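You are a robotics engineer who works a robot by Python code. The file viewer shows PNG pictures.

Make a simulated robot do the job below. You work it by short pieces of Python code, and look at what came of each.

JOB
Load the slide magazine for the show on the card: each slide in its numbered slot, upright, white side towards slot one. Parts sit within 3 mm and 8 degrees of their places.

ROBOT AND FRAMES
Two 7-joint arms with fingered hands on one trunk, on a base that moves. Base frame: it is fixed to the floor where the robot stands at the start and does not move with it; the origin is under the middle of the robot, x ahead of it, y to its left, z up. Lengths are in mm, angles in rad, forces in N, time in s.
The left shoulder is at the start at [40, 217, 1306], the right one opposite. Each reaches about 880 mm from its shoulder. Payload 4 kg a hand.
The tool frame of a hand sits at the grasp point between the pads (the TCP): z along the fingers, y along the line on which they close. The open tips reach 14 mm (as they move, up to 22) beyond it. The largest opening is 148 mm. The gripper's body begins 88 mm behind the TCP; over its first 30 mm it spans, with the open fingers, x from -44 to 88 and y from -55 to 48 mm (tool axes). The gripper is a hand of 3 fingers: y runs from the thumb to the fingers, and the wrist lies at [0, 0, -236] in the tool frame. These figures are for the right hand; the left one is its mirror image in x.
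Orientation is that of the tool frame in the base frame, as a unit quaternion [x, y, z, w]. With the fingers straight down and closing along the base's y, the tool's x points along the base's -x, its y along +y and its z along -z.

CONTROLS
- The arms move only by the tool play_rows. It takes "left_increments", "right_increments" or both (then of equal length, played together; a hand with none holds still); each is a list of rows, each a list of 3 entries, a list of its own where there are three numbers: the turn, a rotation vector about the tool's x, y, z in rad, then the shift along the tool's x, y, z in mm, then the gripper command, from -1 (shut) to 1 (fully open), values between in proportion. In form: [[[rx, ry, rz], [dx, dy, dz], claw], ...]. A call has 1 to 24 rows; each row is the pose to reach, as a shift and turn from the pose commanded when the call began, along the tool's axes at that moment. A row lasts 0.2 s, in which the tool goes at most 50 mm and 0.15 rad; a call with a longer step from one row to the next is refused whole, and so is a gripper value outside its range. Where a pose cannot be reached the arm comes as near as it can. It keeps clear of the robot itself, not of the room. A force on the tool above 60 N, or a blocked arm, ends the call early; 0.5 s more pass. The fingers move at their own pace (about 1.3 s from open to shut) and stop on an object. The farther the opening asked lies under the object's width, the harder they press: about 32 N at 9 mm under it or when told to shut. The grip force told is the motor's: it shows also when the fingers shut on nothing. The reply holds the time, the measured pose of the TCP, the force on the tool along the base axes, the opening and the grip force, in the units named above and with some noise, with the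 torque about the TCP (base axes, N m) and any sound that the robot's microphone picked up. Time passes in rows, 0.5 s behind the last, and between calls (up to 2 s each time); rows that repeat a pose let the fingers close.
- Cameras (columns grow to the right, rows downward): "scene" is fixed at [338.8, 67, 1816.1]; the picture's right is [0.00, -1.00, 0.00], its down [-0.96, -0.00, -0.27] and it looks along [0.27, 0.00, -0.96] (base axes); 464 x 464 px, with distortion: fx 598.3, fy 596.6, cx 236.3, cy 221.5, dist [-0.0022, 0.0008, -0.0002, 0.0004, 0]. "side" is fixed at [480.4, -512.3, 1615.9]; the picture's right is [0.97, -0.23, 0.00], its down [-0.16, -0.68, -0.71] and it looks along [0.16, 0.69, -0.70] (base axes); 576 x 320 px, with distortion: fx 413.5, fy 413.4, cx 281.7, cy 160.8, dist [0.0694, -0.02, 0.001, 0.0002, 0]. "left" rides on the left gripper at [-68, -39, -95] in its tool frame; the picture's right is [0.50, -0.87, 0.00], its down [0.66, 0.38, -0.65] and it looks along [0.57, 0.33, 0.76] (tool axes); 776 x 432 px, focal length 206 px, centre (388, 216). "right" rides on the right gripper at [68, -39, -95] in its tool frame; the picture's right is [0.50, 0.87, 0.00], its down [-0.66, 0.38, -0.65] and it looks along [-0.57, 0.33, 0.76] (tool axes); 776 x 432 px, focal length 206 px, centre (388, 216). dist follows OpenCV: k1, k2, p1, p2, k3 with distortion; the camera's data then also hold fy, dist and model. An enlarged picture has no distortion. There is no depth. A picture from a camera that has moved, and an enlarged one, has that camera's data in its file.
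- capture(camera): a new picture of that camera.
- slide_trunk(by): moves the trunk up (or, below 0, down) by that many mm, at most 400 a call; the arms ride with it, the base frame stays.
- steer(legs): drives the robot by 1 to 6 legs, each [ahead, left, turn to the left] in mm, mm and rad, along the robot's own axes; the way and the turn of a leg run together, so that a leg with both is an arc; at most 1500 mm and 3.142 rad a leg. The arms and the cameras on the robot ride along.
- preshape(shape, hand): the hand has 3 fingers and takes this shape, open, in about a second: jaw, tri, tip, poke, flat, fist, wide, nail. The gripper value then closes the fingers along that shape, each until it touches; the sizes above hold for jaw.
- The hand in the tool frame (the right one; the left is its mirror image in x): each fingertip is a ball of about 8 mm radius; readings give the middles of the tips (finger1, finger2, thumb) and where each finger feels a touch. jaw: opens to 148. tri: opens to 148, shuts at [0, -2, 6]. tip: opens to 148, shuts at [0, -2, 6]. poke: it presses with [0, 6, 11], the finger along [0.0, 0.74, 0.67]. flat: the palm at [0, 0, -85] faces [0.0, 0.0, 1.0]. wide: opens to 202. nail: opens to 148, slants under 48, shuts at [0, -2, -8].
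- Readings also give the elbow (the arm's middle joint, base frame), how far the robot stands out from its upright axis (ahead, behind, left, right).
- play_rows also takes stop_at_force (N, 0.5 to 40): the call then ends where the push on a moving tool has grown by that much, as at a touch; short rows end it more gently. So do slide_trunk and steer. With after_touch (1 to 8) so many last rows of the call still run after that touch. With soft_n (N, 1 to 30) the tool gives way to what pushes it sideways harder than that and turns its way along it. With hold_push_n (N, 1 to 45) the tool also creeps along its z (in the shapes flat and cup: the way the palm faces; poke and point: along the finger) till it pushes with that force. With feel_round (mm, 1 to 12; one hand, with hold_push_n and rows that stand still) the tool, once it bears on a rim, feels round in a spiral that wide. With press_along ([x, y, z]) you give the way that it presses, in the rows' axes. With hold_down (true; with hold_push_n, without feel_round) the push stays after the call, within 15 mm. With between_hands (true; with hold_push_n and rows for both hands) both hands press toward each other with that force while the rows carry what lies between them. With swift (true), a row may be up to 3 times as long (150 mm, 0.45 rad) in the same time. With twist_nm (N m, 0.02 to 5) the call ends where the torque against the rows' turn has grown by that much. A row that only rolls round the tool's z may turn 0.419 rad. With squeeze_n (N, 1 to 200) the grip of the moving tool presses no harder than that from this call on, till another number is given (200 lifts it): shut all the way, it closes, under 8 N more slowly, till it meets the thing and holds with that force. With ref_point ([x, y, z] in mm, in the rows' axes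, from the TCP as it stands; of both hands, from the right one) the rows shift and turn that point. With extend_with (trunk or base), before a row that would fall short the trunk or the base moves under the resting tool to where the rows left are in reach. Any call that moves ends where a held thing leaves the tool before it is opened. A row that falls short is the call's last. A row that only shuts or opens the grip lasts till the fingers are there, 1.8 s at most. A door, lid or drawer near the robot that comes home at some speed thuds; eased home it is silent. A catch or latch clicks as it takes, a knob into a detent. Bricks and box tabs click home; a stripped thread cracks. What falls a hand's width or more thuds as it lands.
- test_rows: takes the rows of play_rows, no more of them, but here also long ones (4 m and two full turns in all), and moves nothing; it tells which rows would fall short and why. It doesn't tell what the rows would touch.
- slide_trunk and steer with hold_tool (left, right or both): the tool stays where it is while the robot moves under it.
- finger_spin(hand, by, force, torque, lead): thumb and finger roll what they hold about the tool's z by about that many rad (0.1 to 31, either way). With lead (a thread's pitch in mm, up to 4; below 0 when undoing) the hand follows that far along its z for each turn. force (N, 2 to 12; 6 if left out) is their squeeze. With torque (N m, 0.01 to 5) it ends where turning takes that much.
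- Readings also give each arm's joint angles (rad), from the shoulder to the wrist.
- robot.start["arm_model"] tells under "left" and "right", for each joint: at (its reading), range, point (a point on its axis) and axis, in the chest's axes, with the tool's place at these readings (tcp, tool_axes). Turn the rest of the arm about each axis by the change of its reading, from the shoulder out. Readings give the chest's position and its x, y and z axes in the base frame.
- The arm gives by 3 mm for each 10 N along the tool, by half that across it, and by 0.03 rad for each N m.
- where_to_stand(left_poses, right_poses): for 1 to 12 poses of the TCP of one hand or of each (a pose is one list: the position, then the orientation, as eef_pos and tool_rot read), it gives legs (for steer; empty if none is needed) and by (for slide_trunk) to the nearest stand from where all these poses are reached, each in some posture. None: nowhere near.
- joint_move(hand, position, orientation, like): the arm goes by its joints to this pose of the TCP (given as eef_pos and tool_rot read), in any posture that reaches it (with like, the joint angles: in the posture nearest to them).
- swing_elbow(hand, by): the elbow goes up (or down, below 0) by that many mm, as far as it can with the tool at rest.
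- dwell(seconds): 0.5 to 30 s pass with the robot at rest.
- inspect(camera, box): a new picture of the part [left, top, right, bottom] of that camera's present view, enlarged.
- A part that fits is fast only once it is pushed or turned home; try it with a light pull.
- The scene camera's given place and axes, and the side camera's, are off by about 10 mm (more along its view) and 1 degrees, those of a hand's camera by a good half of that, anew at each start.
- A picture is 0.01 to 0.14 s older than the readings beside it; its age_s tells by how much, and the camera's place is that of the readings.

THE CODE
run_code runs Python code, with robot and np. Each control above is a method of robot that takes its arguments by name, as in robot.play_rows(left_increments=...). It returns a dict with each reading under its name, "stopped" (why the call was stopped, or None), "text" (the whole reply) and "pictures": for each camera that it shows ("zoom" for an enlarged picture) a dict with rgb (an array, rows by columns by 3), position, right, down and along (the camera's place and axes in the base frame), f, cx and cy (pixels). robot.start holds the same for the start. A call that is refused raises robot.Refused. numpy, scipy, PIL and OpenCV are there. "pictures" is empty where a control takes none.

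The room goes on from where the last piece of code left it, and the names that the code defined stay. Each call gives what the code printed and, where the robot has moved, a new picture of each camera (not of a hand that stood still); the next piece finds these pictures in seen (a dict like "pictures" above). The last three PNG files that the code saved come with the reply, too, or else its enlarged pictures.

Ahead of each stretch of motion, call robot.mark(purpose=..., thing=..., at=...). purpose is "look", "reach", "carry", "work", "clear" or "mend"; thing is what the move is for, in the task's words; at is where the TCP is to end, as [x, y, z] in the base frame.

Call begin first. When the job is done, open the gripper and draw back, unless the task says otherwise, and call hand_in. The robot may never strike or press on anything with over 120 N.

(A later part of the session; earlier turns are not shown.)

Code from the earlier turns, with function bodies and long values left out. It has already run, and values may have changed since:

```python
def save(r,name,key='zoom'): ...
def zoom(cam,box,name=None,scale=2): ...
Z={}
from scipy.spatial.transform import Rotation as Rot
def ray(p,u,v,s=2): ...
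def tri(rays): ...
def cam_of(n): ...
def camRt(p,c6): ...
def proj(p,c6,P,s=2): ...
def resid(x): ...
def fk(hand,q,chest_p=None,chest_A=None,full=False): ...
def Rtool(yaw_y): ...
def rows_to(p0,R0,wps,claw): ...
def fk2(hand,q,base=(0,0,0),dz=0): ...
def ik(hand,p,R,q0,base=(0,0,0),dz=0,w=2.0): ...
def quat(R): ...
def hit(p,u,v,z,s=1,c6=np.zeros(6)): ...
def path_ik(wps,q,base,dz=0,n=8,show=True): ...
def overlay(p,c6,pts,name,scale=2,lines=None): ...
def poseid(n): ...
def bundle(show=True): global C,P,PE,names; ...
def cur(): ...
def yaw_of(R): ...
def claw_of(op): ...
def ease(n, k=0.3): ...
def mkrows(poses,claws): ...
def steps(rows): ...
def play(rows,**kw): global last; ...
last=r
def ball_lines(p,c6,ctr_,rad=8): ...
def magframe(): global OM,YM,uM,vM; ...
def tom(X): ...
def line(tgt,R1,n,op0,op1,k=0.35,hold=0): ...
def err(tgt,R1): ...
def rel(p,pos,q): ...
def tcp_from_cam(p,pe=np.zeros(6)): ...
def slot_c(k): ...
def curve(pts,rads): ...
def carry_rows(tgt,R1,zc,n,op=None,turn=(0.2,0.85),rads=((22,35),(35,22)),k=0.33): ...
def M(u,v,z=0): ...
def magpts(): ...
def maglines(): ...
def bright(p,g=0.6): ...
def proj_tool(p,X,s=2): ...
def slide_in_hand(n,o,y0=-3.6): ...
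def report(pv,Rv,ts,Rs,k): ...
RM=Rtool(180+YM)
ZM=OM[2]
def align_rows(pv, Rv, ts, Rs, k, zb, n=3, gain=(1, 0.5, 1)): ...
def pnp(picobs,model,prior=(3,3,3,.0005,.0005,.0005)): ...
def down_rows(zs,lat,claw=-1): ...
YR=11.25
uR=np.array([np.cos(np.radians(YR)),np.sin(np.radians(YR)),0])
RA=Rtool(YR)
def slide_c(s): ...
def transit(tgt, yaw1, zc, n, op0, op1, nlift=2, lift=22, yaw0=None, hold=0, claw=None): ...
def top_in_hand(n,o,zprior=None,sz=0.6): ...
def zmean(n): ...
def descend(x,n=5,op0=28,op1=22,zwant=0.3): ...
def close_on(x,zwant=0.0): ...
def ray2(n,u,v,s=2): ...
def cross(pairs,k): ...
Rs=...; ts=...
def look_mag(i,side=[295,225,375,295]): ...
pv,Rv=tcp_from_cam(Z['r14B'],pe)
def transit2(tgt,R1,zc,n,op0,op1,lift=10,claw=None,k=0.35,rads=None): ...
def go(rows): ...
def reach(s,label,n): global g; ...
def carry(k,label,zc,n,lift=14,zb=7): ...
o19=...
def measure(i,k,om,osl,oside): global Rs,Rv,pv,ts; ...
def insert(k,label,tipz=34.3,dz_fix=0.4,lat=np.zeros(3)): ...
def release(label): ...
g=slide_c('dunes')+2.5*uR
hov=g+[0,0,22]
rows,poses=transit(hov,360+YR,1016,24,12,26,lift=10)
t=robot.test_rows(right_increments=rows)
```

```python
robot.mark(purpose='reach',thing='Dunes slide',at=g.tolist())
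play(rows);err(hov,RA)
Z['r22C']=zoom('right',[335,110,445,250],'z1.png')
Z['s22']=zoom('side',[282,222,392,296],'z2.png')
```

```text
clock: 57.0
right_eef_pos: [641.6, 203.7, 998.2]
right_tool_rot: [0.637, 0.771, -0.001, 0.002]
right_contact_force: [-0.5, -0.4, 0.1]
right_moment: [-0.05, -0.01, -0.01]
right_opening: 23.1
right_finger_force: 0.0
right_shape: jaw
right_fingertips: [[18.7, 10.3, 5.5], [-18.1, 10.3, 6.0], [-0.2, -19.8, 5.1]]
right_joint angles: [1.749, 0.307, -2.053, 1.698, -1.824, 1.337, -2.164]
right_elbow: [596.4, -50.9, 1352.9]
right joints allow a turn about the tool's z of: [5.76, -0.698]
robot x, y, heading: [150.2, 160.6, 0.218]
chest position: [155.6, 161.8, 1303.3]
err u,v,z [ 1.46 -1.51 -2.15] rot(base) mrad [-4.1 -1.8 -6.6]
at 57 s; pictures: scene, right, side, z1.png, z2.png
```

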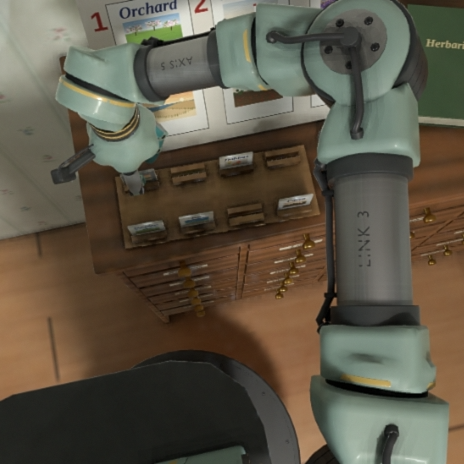

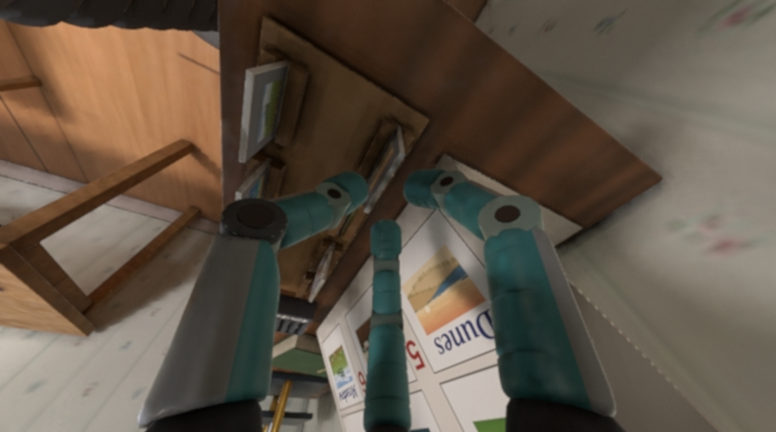

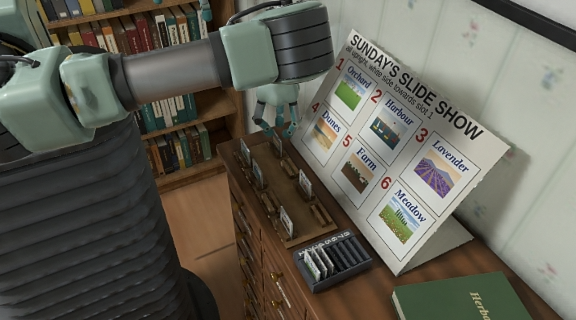

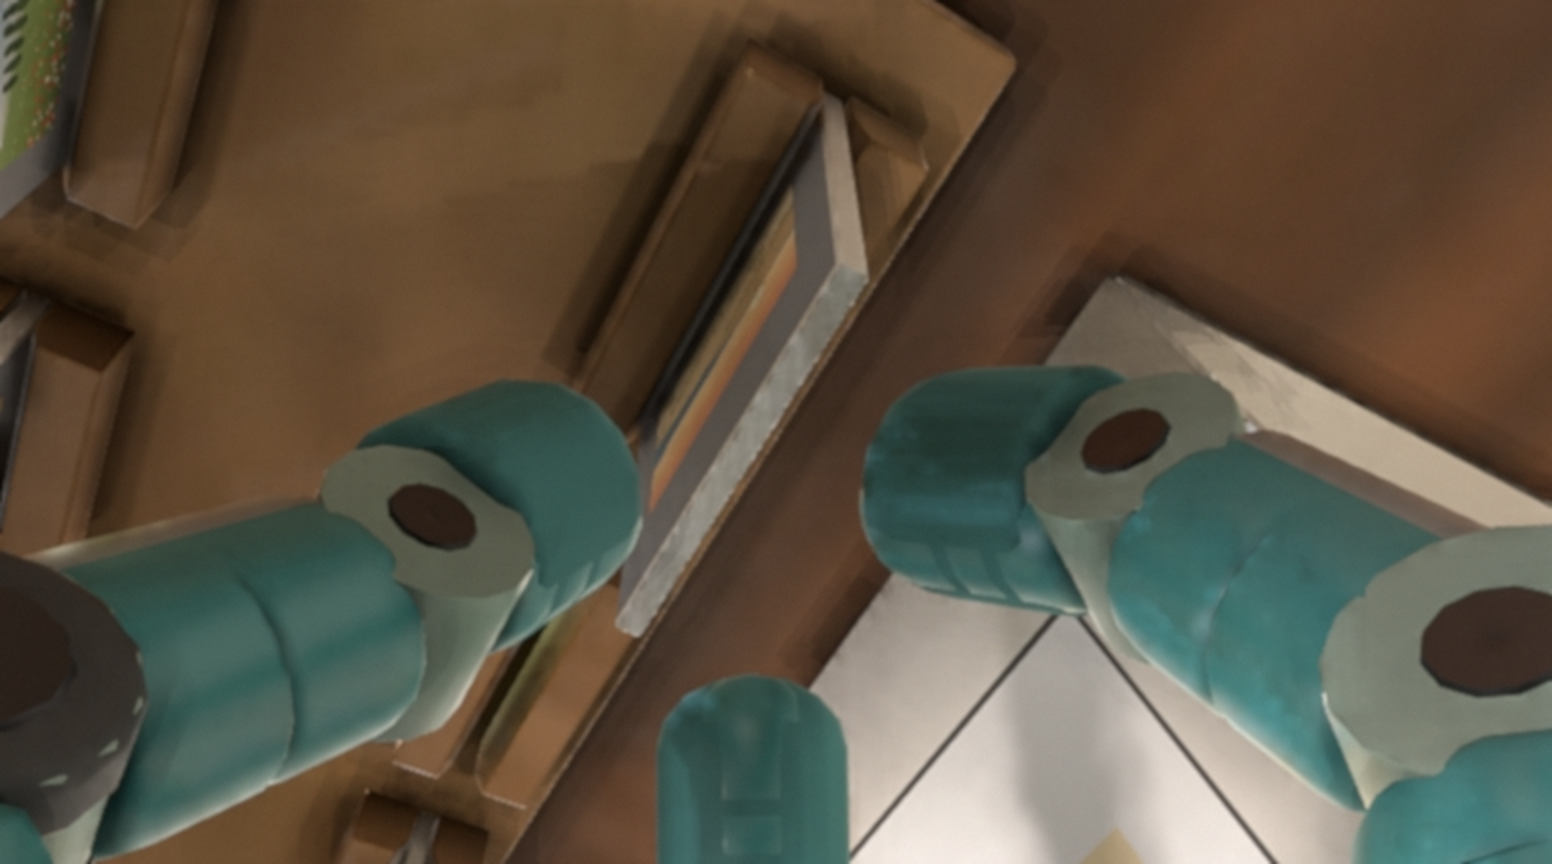

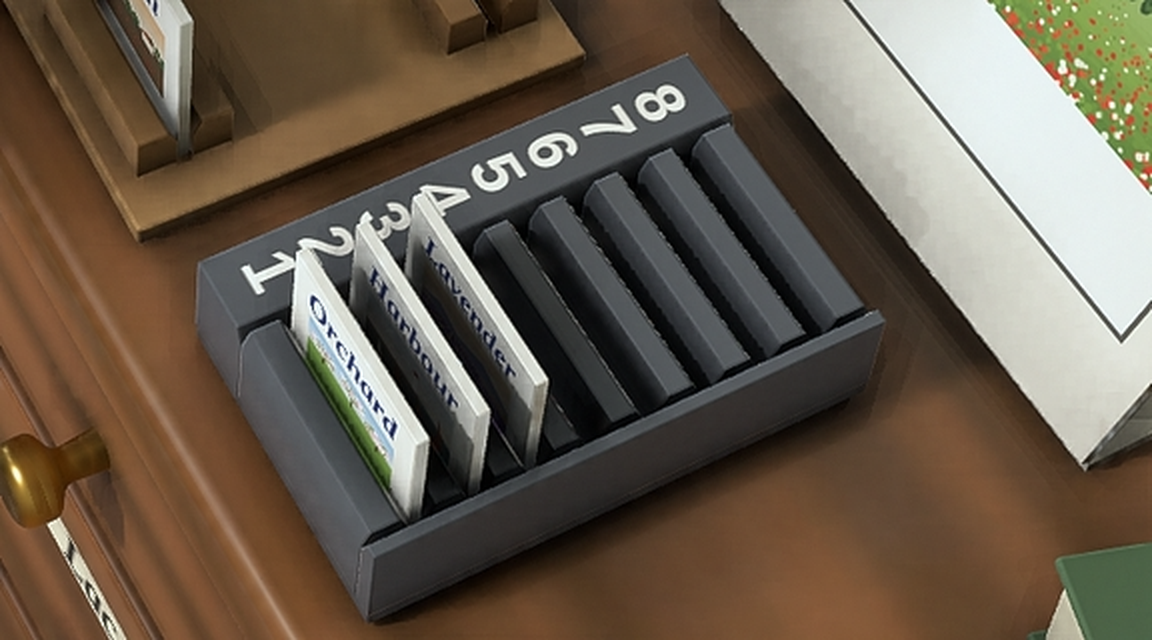

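```python
x=top_in_hand('r22C',{'tN-':(835,264),'tN+':(869,277),'tF-':(615,626),'tF+':(638,637)})
play(descend(x,op0=26,op1=22,zwant=0.3))
Z['r23C']=zoom('right',[345,130,435,245],'z1.png')
```

```text
top in hand [ 1.43 -4.34 21.06 -6.55] res [ 2.4 -1.4 -2.3  1.4 -1.2  0.4  1.  -0.4]
clock: 58.3
right_eef_pos: [642.5, 205.6, 980.1]
right_tool_rot: [0.633, 0.774, -0.003, 0.002]
right_contact_force: [-1.2, -1.0, -0.6]
right_moment: [0.0, -0.01, -0.01]
right_opening: 21.2
right_finger_force: 0.0
right_shape: jaw
right_fingertips: [[17.1, 9.8, 6.5], [-17.3, 10.6, 6.3], [0.7, -19.5, 5.7]]
right_joint angles: [1.712, 0.293, -2.065, 1.676, -1.843, 1.314, -2.162]
right_elbow: [598.2, -46.5, 1340.1]
right joints allow a turn about the tool's z of: [5.76, -0.873]
robot x, y, heading: [150.2, 160.6, 0.218]
chest position: [155.7, 162.0, 1303.3]
at 58 s; pictures: scene, right, side, z1.png
```

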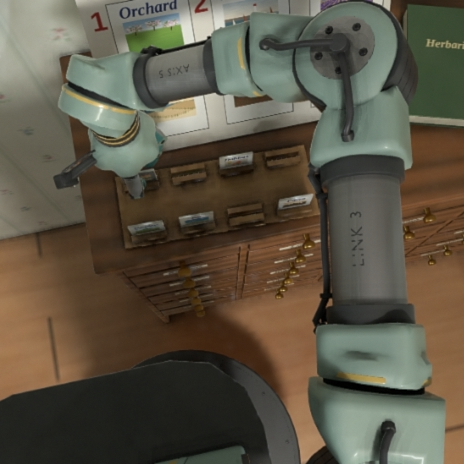

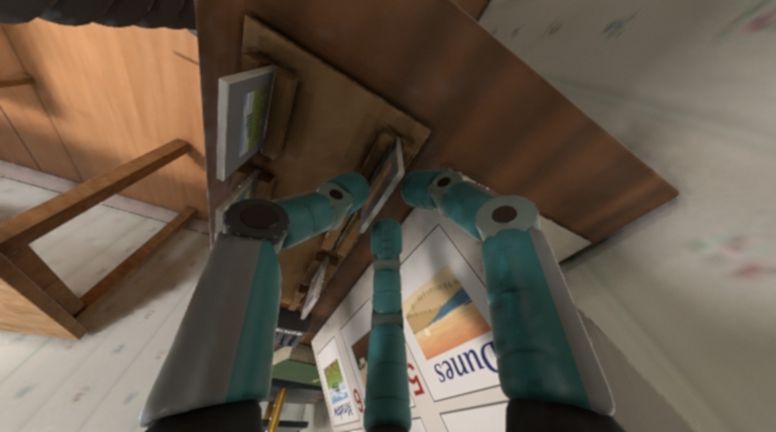

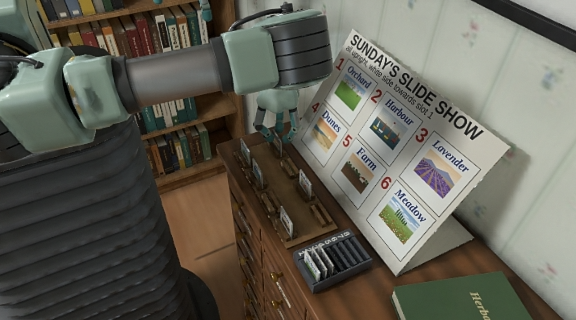

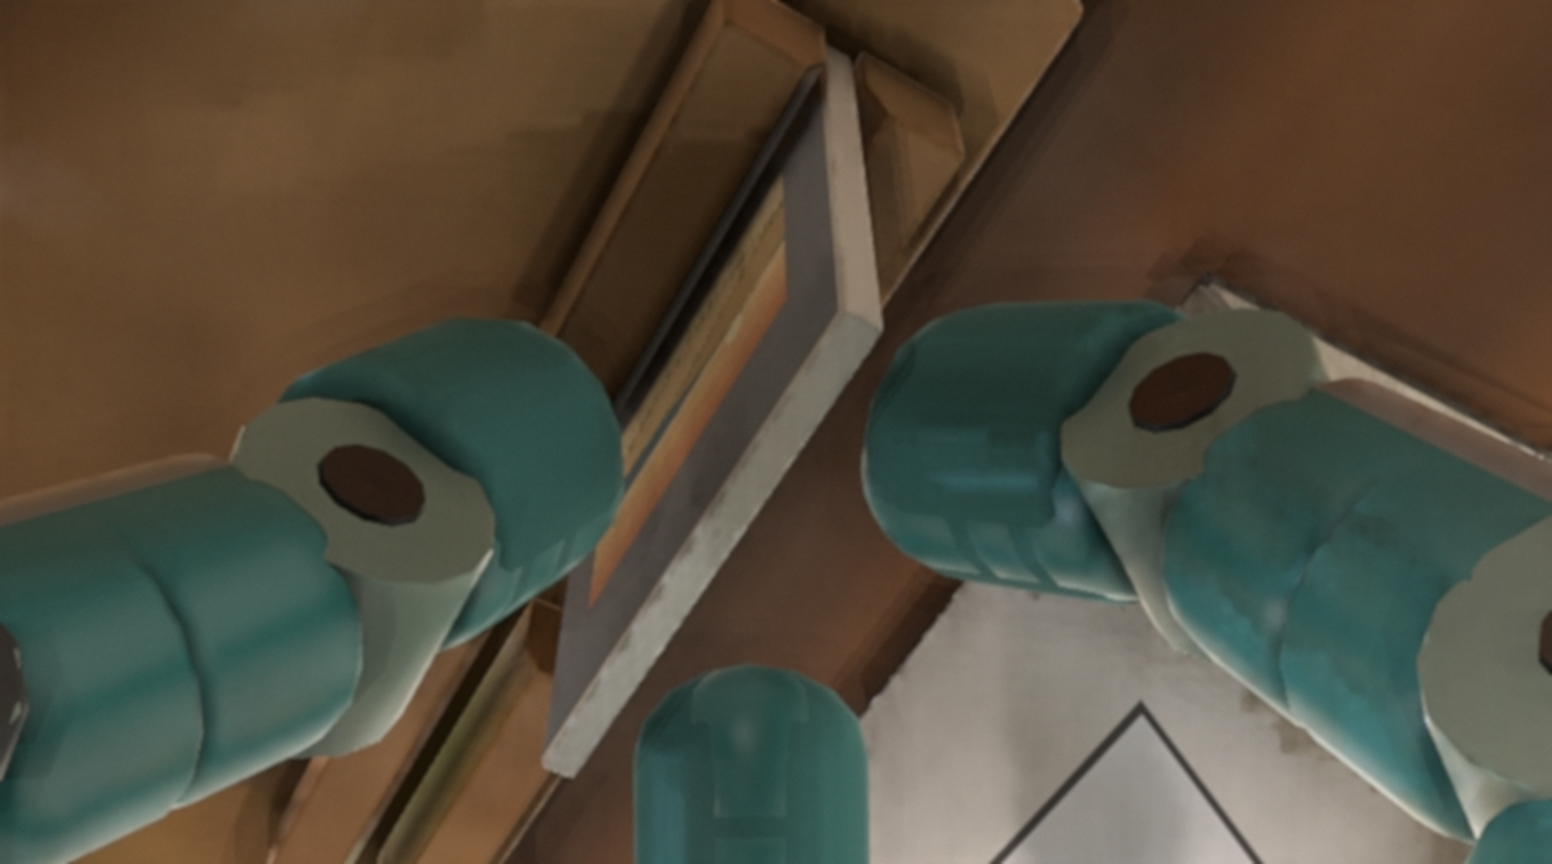

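```python
x=top_in_hand('r23C',{'tN-':(839,312),'tN+':(883,328),'tF-':(542,764),'tF+':(571,779)})
close_on(x,zwant=0.0)
Z['r24C']=zoom('right',[345,130,435,245],'z1.png')
```

```text
top in hand [-0.76 -5.12  2.04  0.57] res [ 1.9 -2.3 -2.   2.3 -2.4  1.2  2.5 -1.1]
shift [-0.5591910010574941, -1.6177295467717547, 2.0372086684399133]
clock: 59.6
right_eef_pos: [640.3, 206.2, 976.5]
right_tool_rot: [0.633, 0.774, -0.002, 0.002]
right_contact_force: [0.6, 0.1, 0.2]
right_moment: [-0.03, 0.01, 0.0]
right_opening: 2.4
right_finger_force: 9.3
right_shape: jaw
right_fingertips: [[6.3, 5.0, 6.0], [-6.4, 5.1, 6.2], [0.3, -9.9, 6.3]]
right_touch: [[3.2, 0.8, 6.6], [-5.2, 1.4, 5.3], [0.0, -3.0, 5.9]]
right_joint angles: [1.709, 0.295, -2.066, 1.682, -1.848, 1.309, -2.154]
right_elbow: [598.4, -42.6, 1338.4]
right joints allow a turn about the tool's z of: [5.76, -0.873]
robot x, y, heading: [150.2, 160.6, 0.218]
chest position: [155.7, 161.9, 1303.3]
at 60 s; pictures: scene, right, side, z1.png
```

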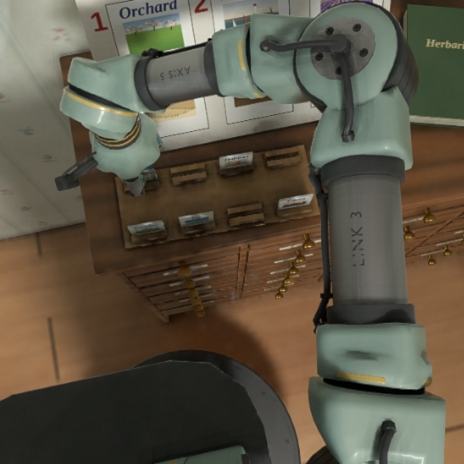

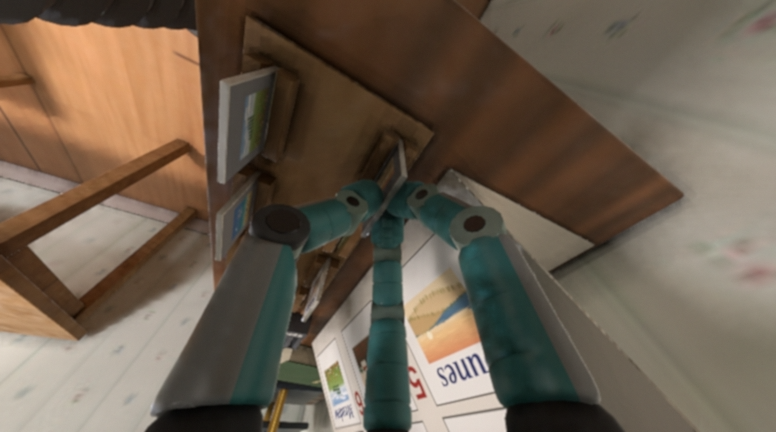

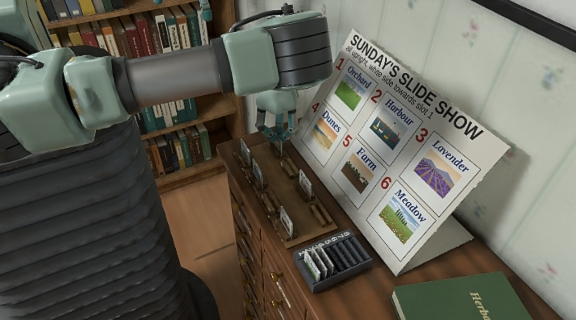

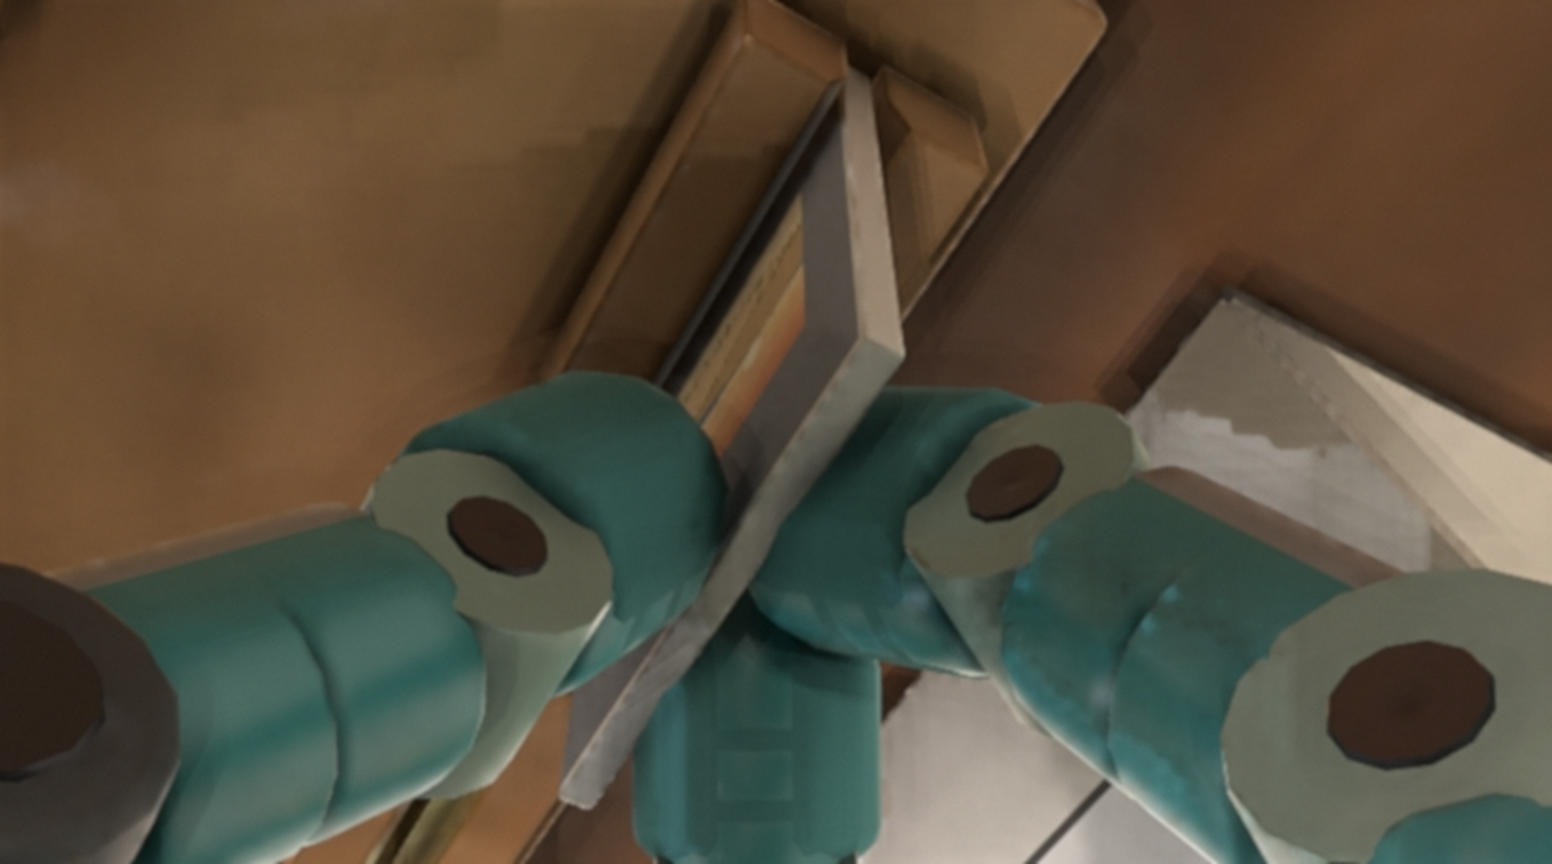

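```python
hov=slot_c(4)+[0,0,25+9]-RM@np.array([0,-2.0,49.3])+0.7*uM
rows,poses=transit(hov,180+YM,1046,24,0,0,nlift=2,lift=18,yaw0=360+yaw_of(cur()[1]),claw=-1)
robot.mark(purpose='carry',thing='Dunes slide to slot 4',at=(hov-[0,0,43]).tolist())
go(rows);err(hov,RM)
look_mag(25,side=[300,215,385,288])
```

```text
(0.146, np.float64(24.1))
clock: 65.8
right_eef_pos: [660.3, -131.0, 1034.7]
right_tool_rot: [0.78, -0.626, -0.001, -0.002]
right_contact_force: [0.1, 0.2, -0.6]
right_moment: [0.0, 0.03, 0.02]
right_opening: 1.3
right_finger_force: 9.6
right_shape: jaw
right_fingertips: [[5.7, 5.3, 3.8], [-6.4, 4.9, 5.3], [0.0, -8.5, 5.8]]
right_touch: [[3.1, 2.2, 5.7], [-3.0, 2.2, 5.6], [0.3, -3.8, 6.1]]
right_joint angles: [1.796, 1.189, -1.972, 1.89, -2.035, 1.62, 0.201]
right_elbow: [464.0, -329.8, 1331.5]
right joints allow a turn about the tool's z of: [2.793, -3.316]
robot x, y, heading: [150.2, 160.6, 0.218]
chest position: [154.2, 159.9, 1304.8]
err u,v,z [-0.94 -0.32 -0.75] rot(base) mrad [ 4.4 -0.9  0.2]
{'sFL': [1145.0, 907.0], 'sBL': [588.0, 656.0], 'sBR': [610.0, 572.0], 'sFR': [1190.0, 850.0], 'wFO': [1370.0, 623.0], 'wBO': [706.0, 216.0], 'wFI': [1360.0, 635.0], 'wBI': [700.0, 237.0]}
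at 66 s; pictures: scene, right, side, z1.png, z2.png, z3.png
```

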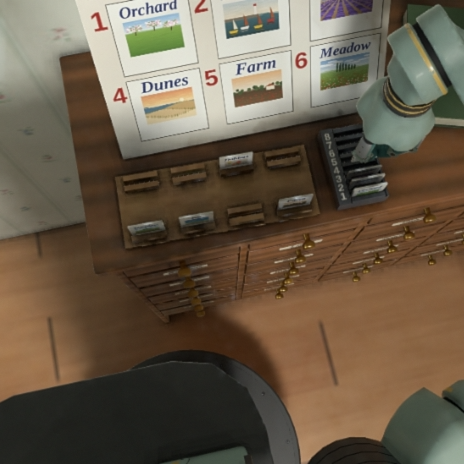

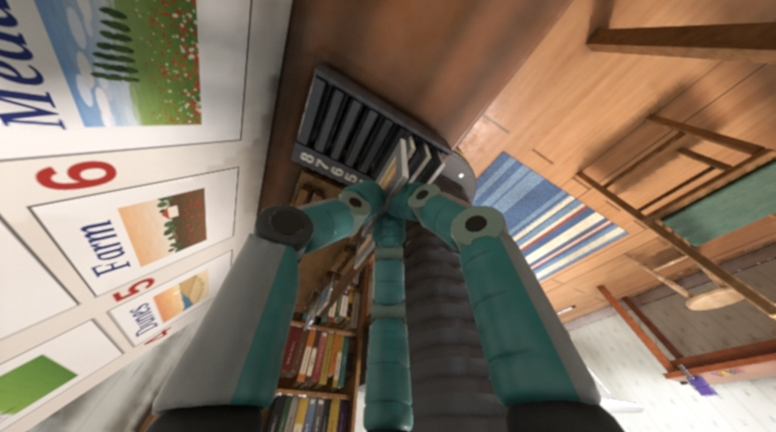

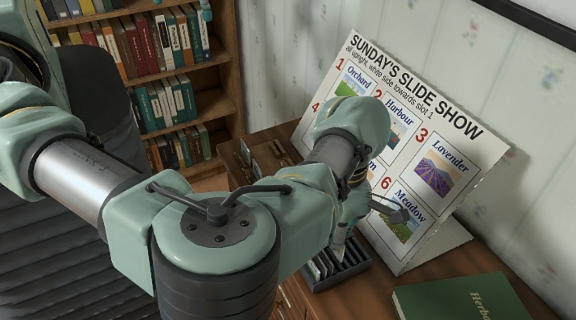

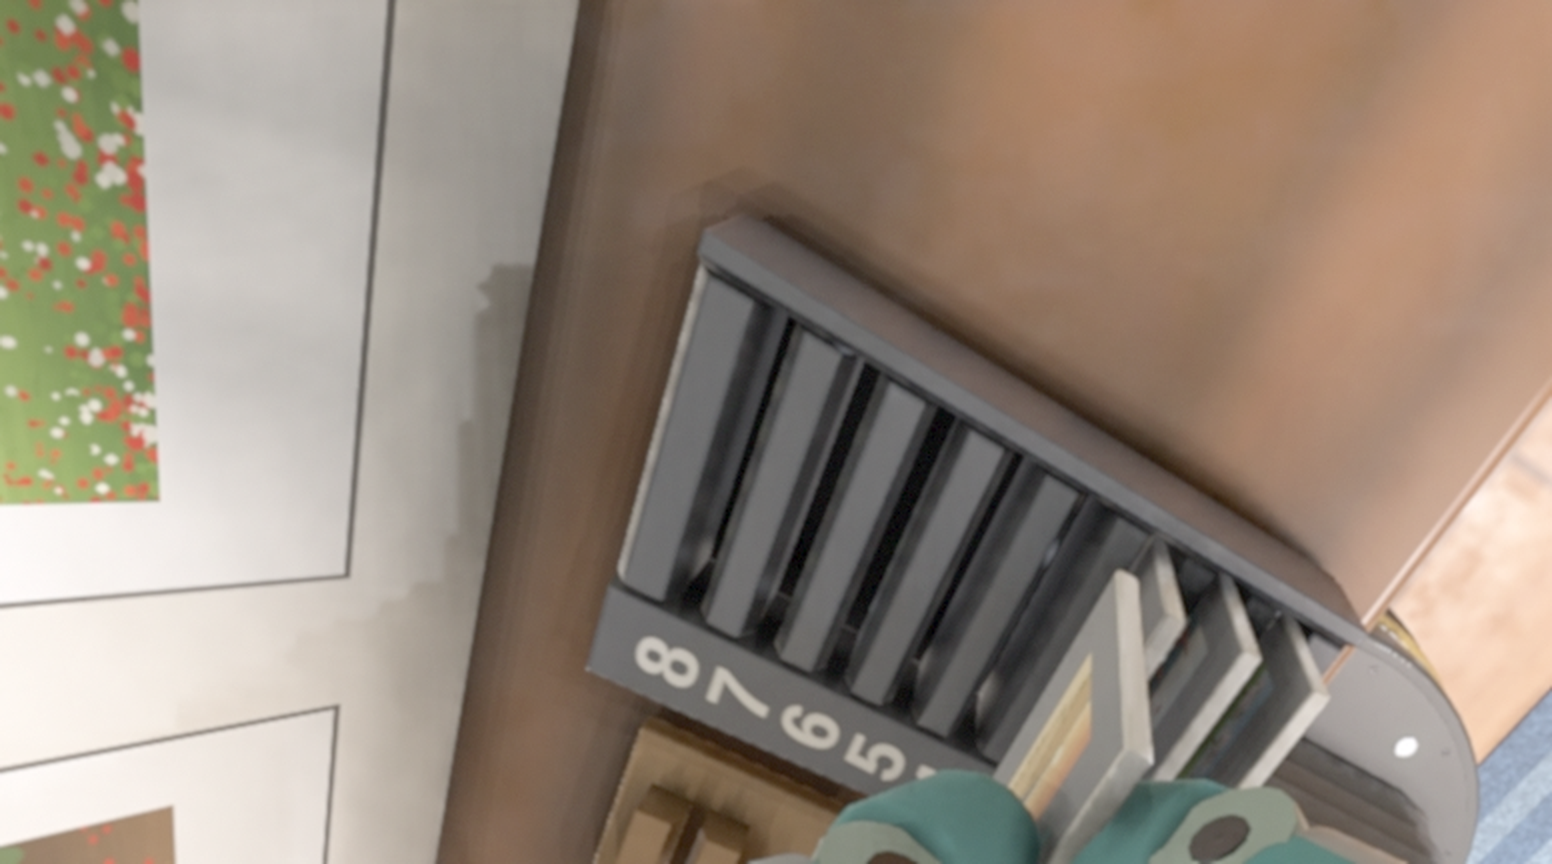

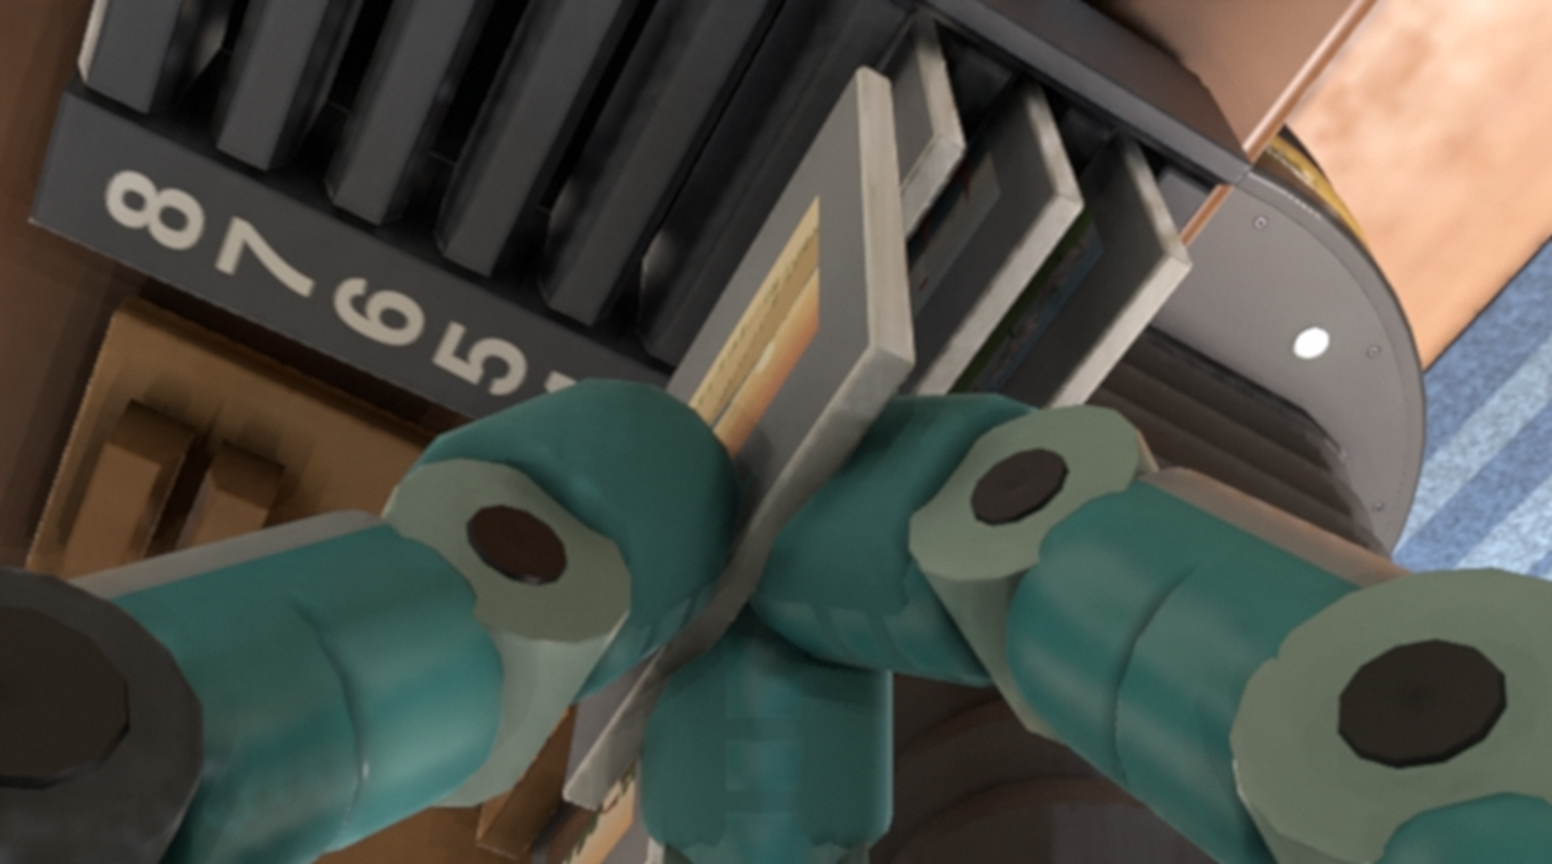

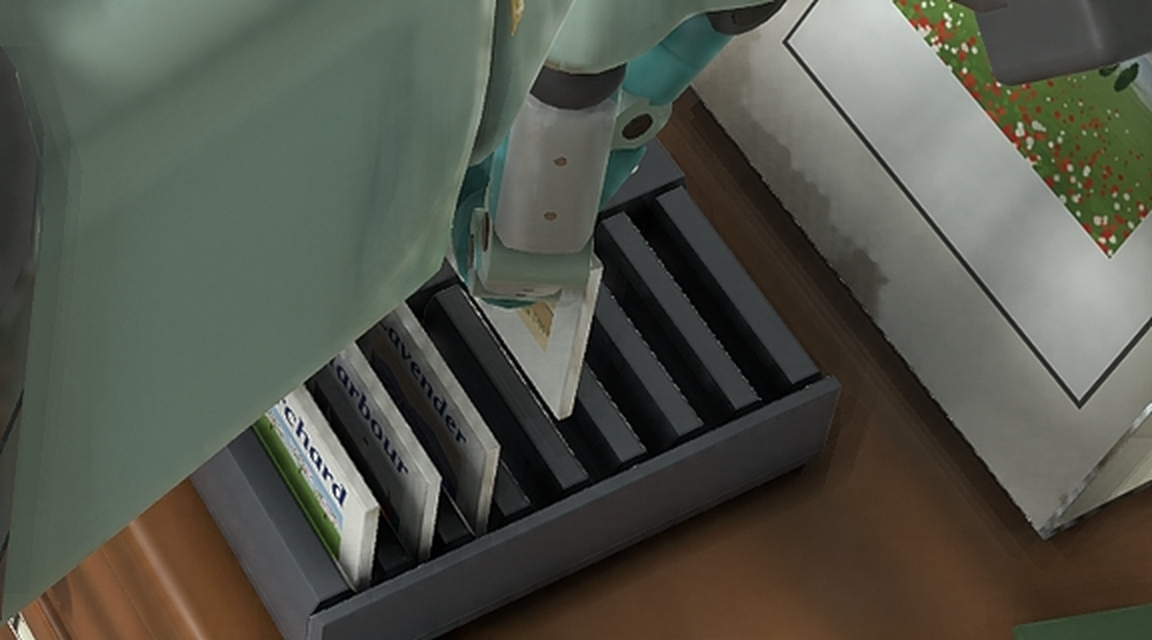

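```python
o25={'wBO':(705,232),'wBI':(699,253),'sBR':(610,586),'sBL':(588,669),'wFO':(1371,633),'wFI':(1360,646),'8LF':(663,602),'7LB':(706,622),'7LF':(738,638),'6LB':(779,658),'6LF':(811,673),'5LB':(852,693),'5LF':(880,707),'4LB':(920,725),'4LF':(947,739),'7RB':(807,332),'7RF':(843,354),'6RB':(892,383),'6RF':(927,404),'5RB':(973,432),'5RF':(1004,451),'4RB':(1049,477),'4RF':(1079,495)}
measure(25,4,o25,{'tN-':(871,347),'tN+':(915,361),'tF-':(565,797),'tF+':(594,810),'bN-':(861,66),'bN+':(890,81)},{'bN+':(557,420),'bN-':(572,415),'tN+':(590,272),'tN-':(603,267)})
print('lavender top');cross([(('r25C',964,148),('s25',486,453)),(('r25C',939,135),('s25',500,447))],3)
rows,rv,d=align_rows(pv,Rv,ts,Rs,4,4.5,n=6,gain=(1,0.8,0.7))
assert np.abs(rv).max()<0.08 and np.abs(d[:2]).max()<6
play(rows);look_mag(26,side=[300,215,385,288])
```

```text
pnp [ 0.13 -2.58  0.45 -0.89] rms px 1.1915520864012572 max 3.57034060331614
[ 659.9  -133.52 1034.07] [  -0.96    6.09 -999.98] -167.54252867656035 [ 660.3 -131.  1034.7]
slide in hand: top [-0.13 -3.1  -1.6 ] rot mrad [-33.53  21.6   -6.02] bottom [ 0.95 -1.43 48.36] res [ 1.4 -3.6 -1.5  3.7 -2.5 -0.2  2.7  0.2 -0.7 -1.3  0.4  1.2]
top mid rel. slot (u,v,z) [-0.08 -2.55 83.53]
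bottom mid rel. slot (u,v,z) [-1.73 -3.32 33.56]
bottom near rel. slot (u,v,z) [ -1.59 -28.32  33.94]
bottom far rel. slot (u,v,z) [-1.88 21.67 33.18]
 stereo [ -2.89 -28.51  35.03] 0.19
 stereo [  0.24 -28.7   35.26] 0.06
 stereo [ -1.18 -28.03  84.82] 0.18
 stereo [  1.83 -27.64  84.43] 0.1
tip [ 46.62 -36.27  78.09]
tip [ 47.02 -24.16  76.66]
tip [ 60.42 -30.57  76.13]
lavender top
 stereo [ -1.44 -23.73  25.11] 0.02
 stereo [  1.61 -23.85  25.46] 0.09
turn [ 33.14 -12.35   3.89] shift [-2.56 -0.12 29.15]
clock: 67.3
right_eef_pos: [659.7, -129.5, 1005.9]
right_tool_rot: [0.777, -0.629, 0.003, -0.019]
right_contact_force: [0.3, -0.4, 0.0]
right_moment: [0.01, -0.01, -0.02]
right_opening: 1.3
right_finger_force: 10.2
right_shape: jaw
right_fingertips: [[5.7, 5.3, 3.8], [-6.4, 4.9, 5.3], [0.0, -8.5, 5.8]]
right_touch: [[2.9, 1.5, 5.8], [-3.5, 1.7, 5.4], [-0.1, -4.3, 6.0]]
right_joint angles: [1.756, 1.197, -2.012, 1.909, -2.04, 1.491, 0.283]
right_elbow: [461.0, -326.9, 1323.0]
right joints allow a turn about the tool's z of: [2.793, -3.316]
robot x, y, heading: [150.2, 160.6, 0.218]
chest position: [153.5, 160.6, 1304.8]
{'sFL': [1176.0, 993.0], 'sBL': [545.0, 718.0], 'sBR': [566.0, 626.0], 'sFR': [1228.0, 934.0], 'wFO': [1445.0, 687.0], 'wBO': [661.0, 215.0], 'wFI': [1433.0, 702.0], 'wBI': [655.0, 241.0]}
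at 67 s; pictures: scene, right, side, z1.png, z2.png, z3.png
```

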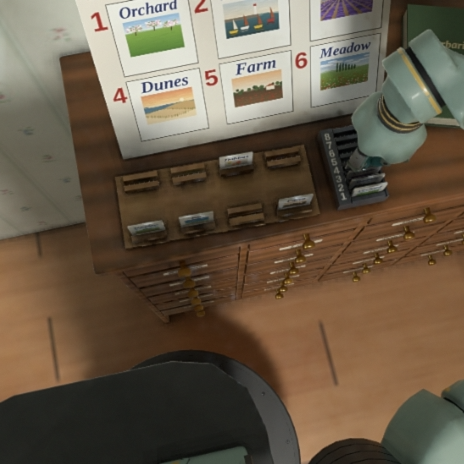

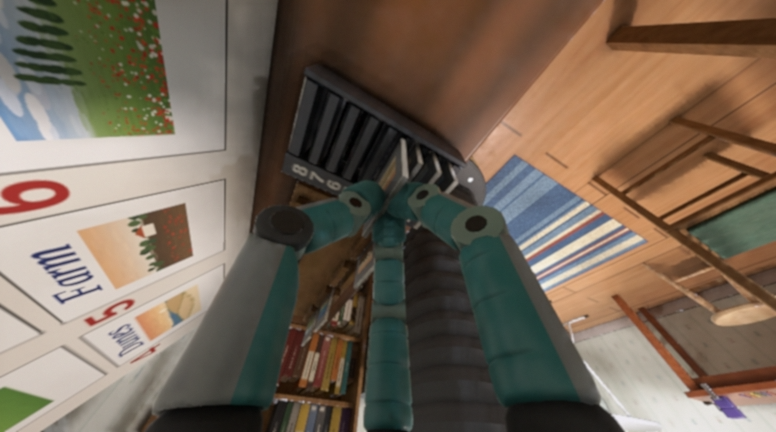

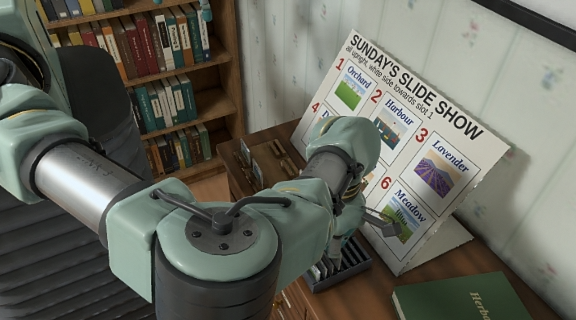

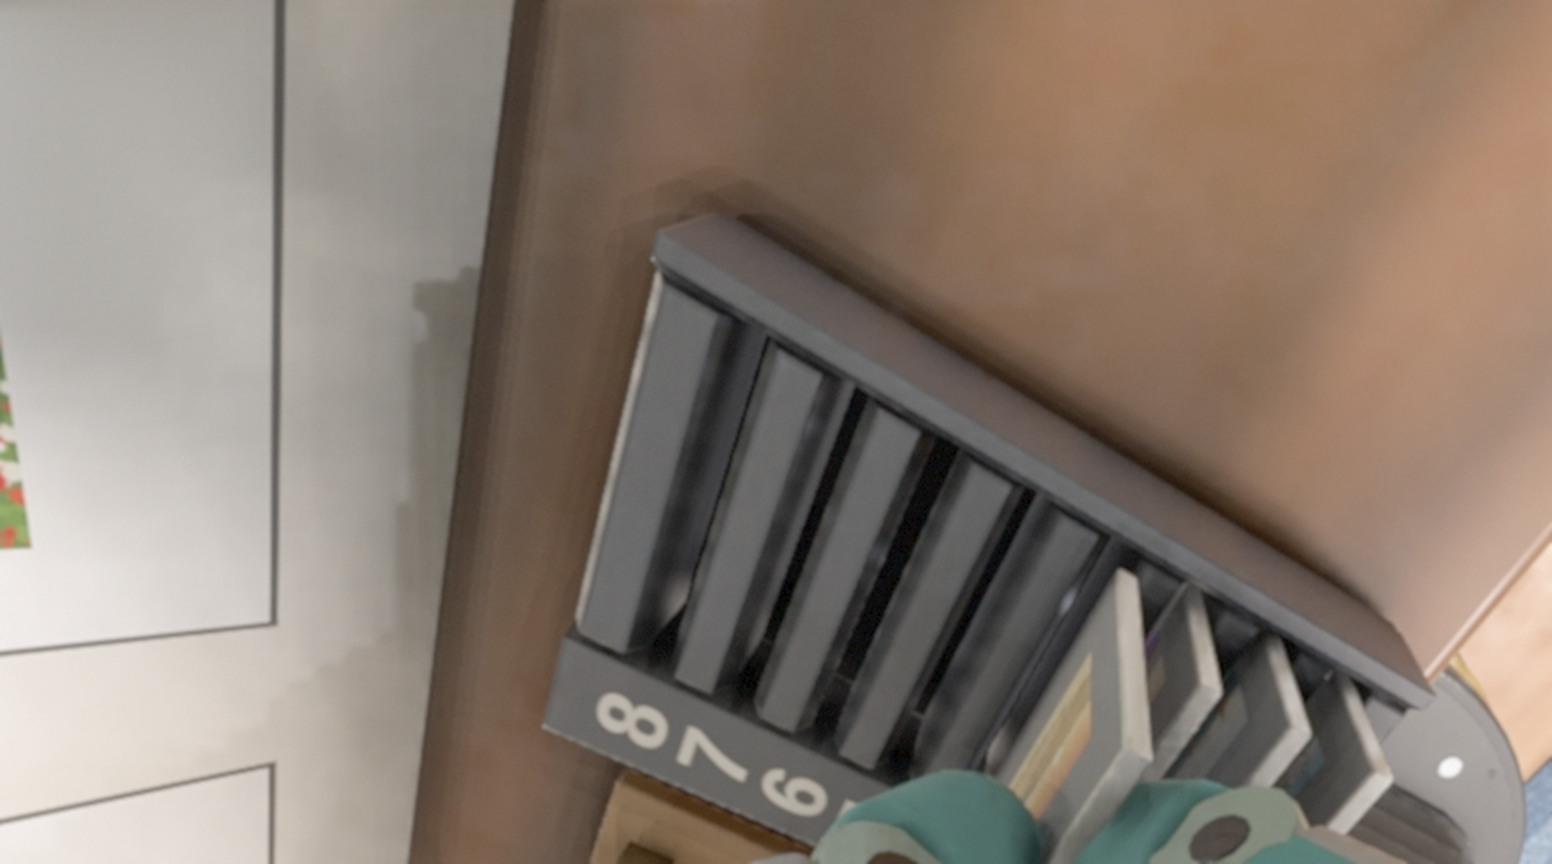

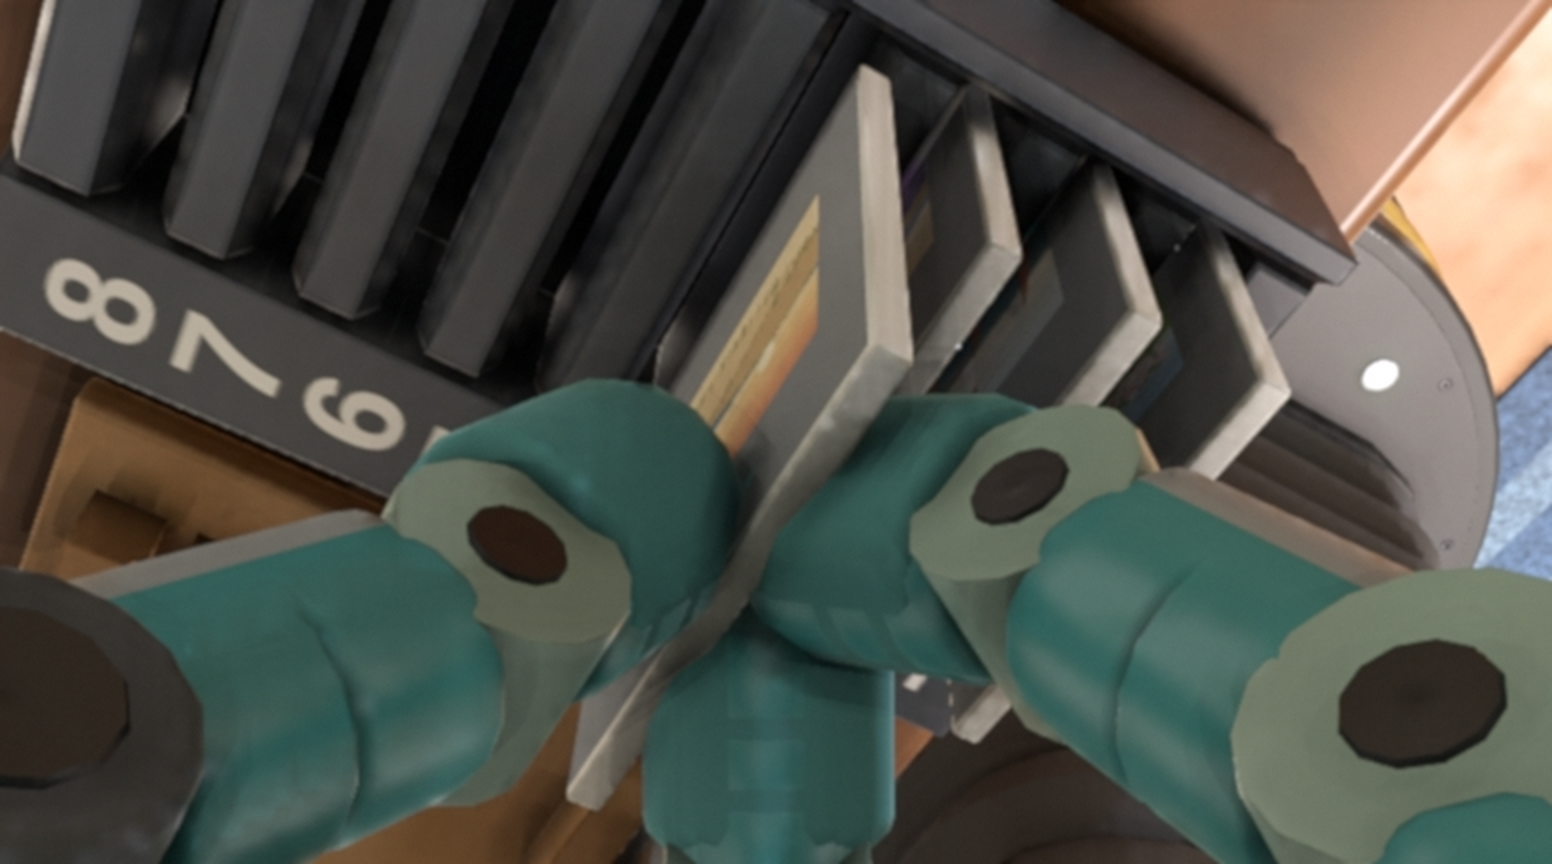

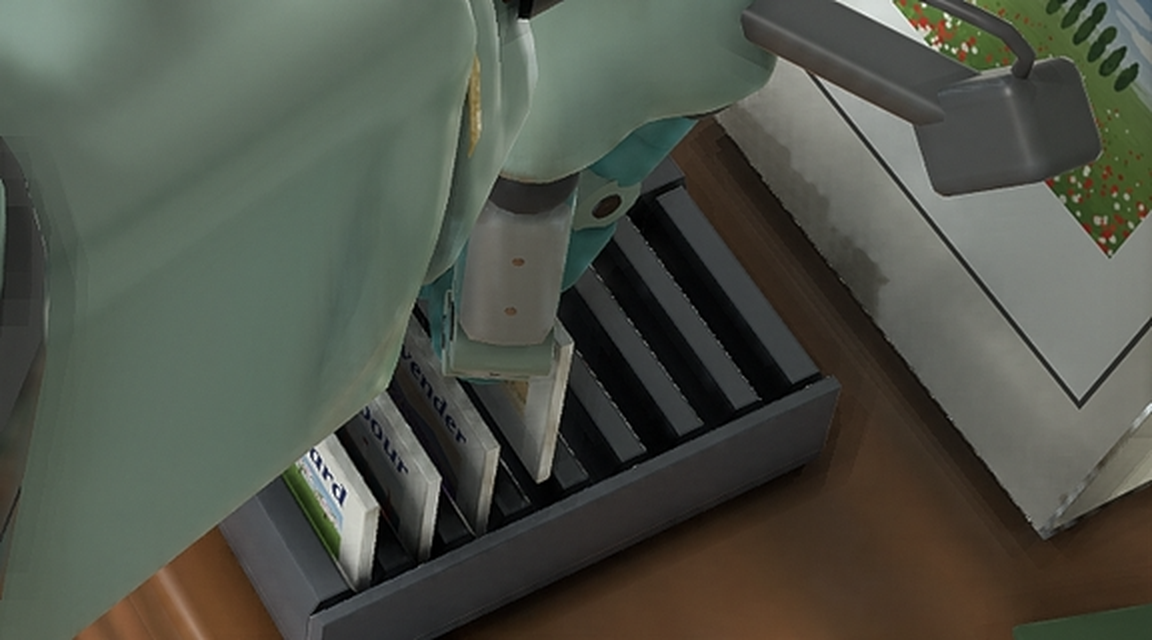

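```python
o26={'wBO':(659,232),'wBI':(653,258),'sBR':(565,638),'sBL':(544,728),'wFO':(1435,692),'wFI':(1423,707),'8LF':(622,655),'7LB':(675,680),'7LF':(710,696),'6LB':(759,717),'6LF':(793,734),'5LB':(841,755),'5LF':(873,770),'7RB':(779,347),'7RF':(823,374),'6RB':(881,407),'6RF':(921,431),'5RB':(975,462),'5RF':(1013,485),'4RB':(1064,515),'4RF':(1099,535)}
measure(26,4,o26,{'tN-':(871,347),'tN+':(915,361),'tF-':(566,798),'tF+':(595,811),'bN-':(861,65),'bN+':(890,80)},{'bN+':(535,484),'bN-':(550,479),'tN+':(559,349),'tN-':(573,343)})
b=tom(pv+Rv@(ts+Rs@np.array([0,0,50.])))-[13.1+42,-27.93,0]
assert np.abs(b[:2]).max()<3
insert(4,'Dunes slide into slot 4',lat=-0.2*uM+0.1*vM)
Z['r27C']=zoom('right',[345,130,435,245],'z2.png')
Z['s27']=zoom('side',[300,215,385,288],'z3.png')
```

```text
pnp [ 1.06 -1.18 -0.85 -2.98] rms px 1.787128873265297 max 4.134021978620012
[ 658.28 -130.67 1005.45] [  27.39   23.7  -999.34] -168.17216128329756 [ 659.7 -129.5 1005.9]
slide in hand: top [-0.04 -3.11 -1.78] rot mrad [-33.08  22.4   -8.79] bottom [ 1.08 -1.46 48.18] res [ 1.3 -3.6 -1.4  3.6 -2.6 -0.2  2.8  0.1 -0.7 -1.2  0.5  1.2]
top mid rel. slot (u,v,z) [-1.1   0.44 55.18]
bottom mid rel. slot (u,v,z) [-1.17  0.19  5.19]
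bottom near rel. slot (u,v,z) [ -1.23 -24.81   5.31]
bottom far rel. slot (u,v,z) [-1.1  25.19  5.06]
 stereo [ -2.65 -24.97   5.7 ] 0.01
 stereo [  0.5  -25.25   6.11] 0.26
 stereo [ -2.67 -24.85  55.39] 0.02
 stereo [  0.48 -24.66  55.5 ] 0.25
tip [ 45.71 -33.04  49.24]
tip [ 46.3  -20.92  47.97]
tip [ 59.63 -27.46  47.78]
turn [ 1.35 -3.96 -1.79] z from 5.1850852075918965 to -7.946202560746336 [0.5074240387805128, -0.483160492212487, 13.14993175250266]
clock: 69.0
right_eef_pos: [659.8, -129.3, 990.6]
right_tool_rot: [0.778, -0.629, 0.003, -0.019]
right_contact_force: [-0.7, 0.5, 0.6]
right_moment: [0.0, -0.01, 0.0]
right_opening: 1.6
right_finger_force: 10.2
right_shape: jaw
right_fingertips: [[5.7, 5.3, 3.8], [-5.7, 4.8, 6.0], [0.0, -8.5, 5.8]]
right_touch: [[3.0, 2.5, 5.5], [-2.3, 1.3, 6.4], [-0.3, -4.1, 6.2]]
right_joint angles: [1.717, 1.189, -2.012, 1.895, -2.046, 1.452, 0.298]
right_elbow: [465.7, -326.0, 1316.0]
right joints allow a turn about the tool's z of: [2.793, -3.316]
robot x, y, heading: [150.2, 160.6, 0.218]
chest position: [153.6, 160.7, 1304.8]
None 15.299999999999955
at 69 s; pictures: scene, right, side, z2.png, z3.png
```

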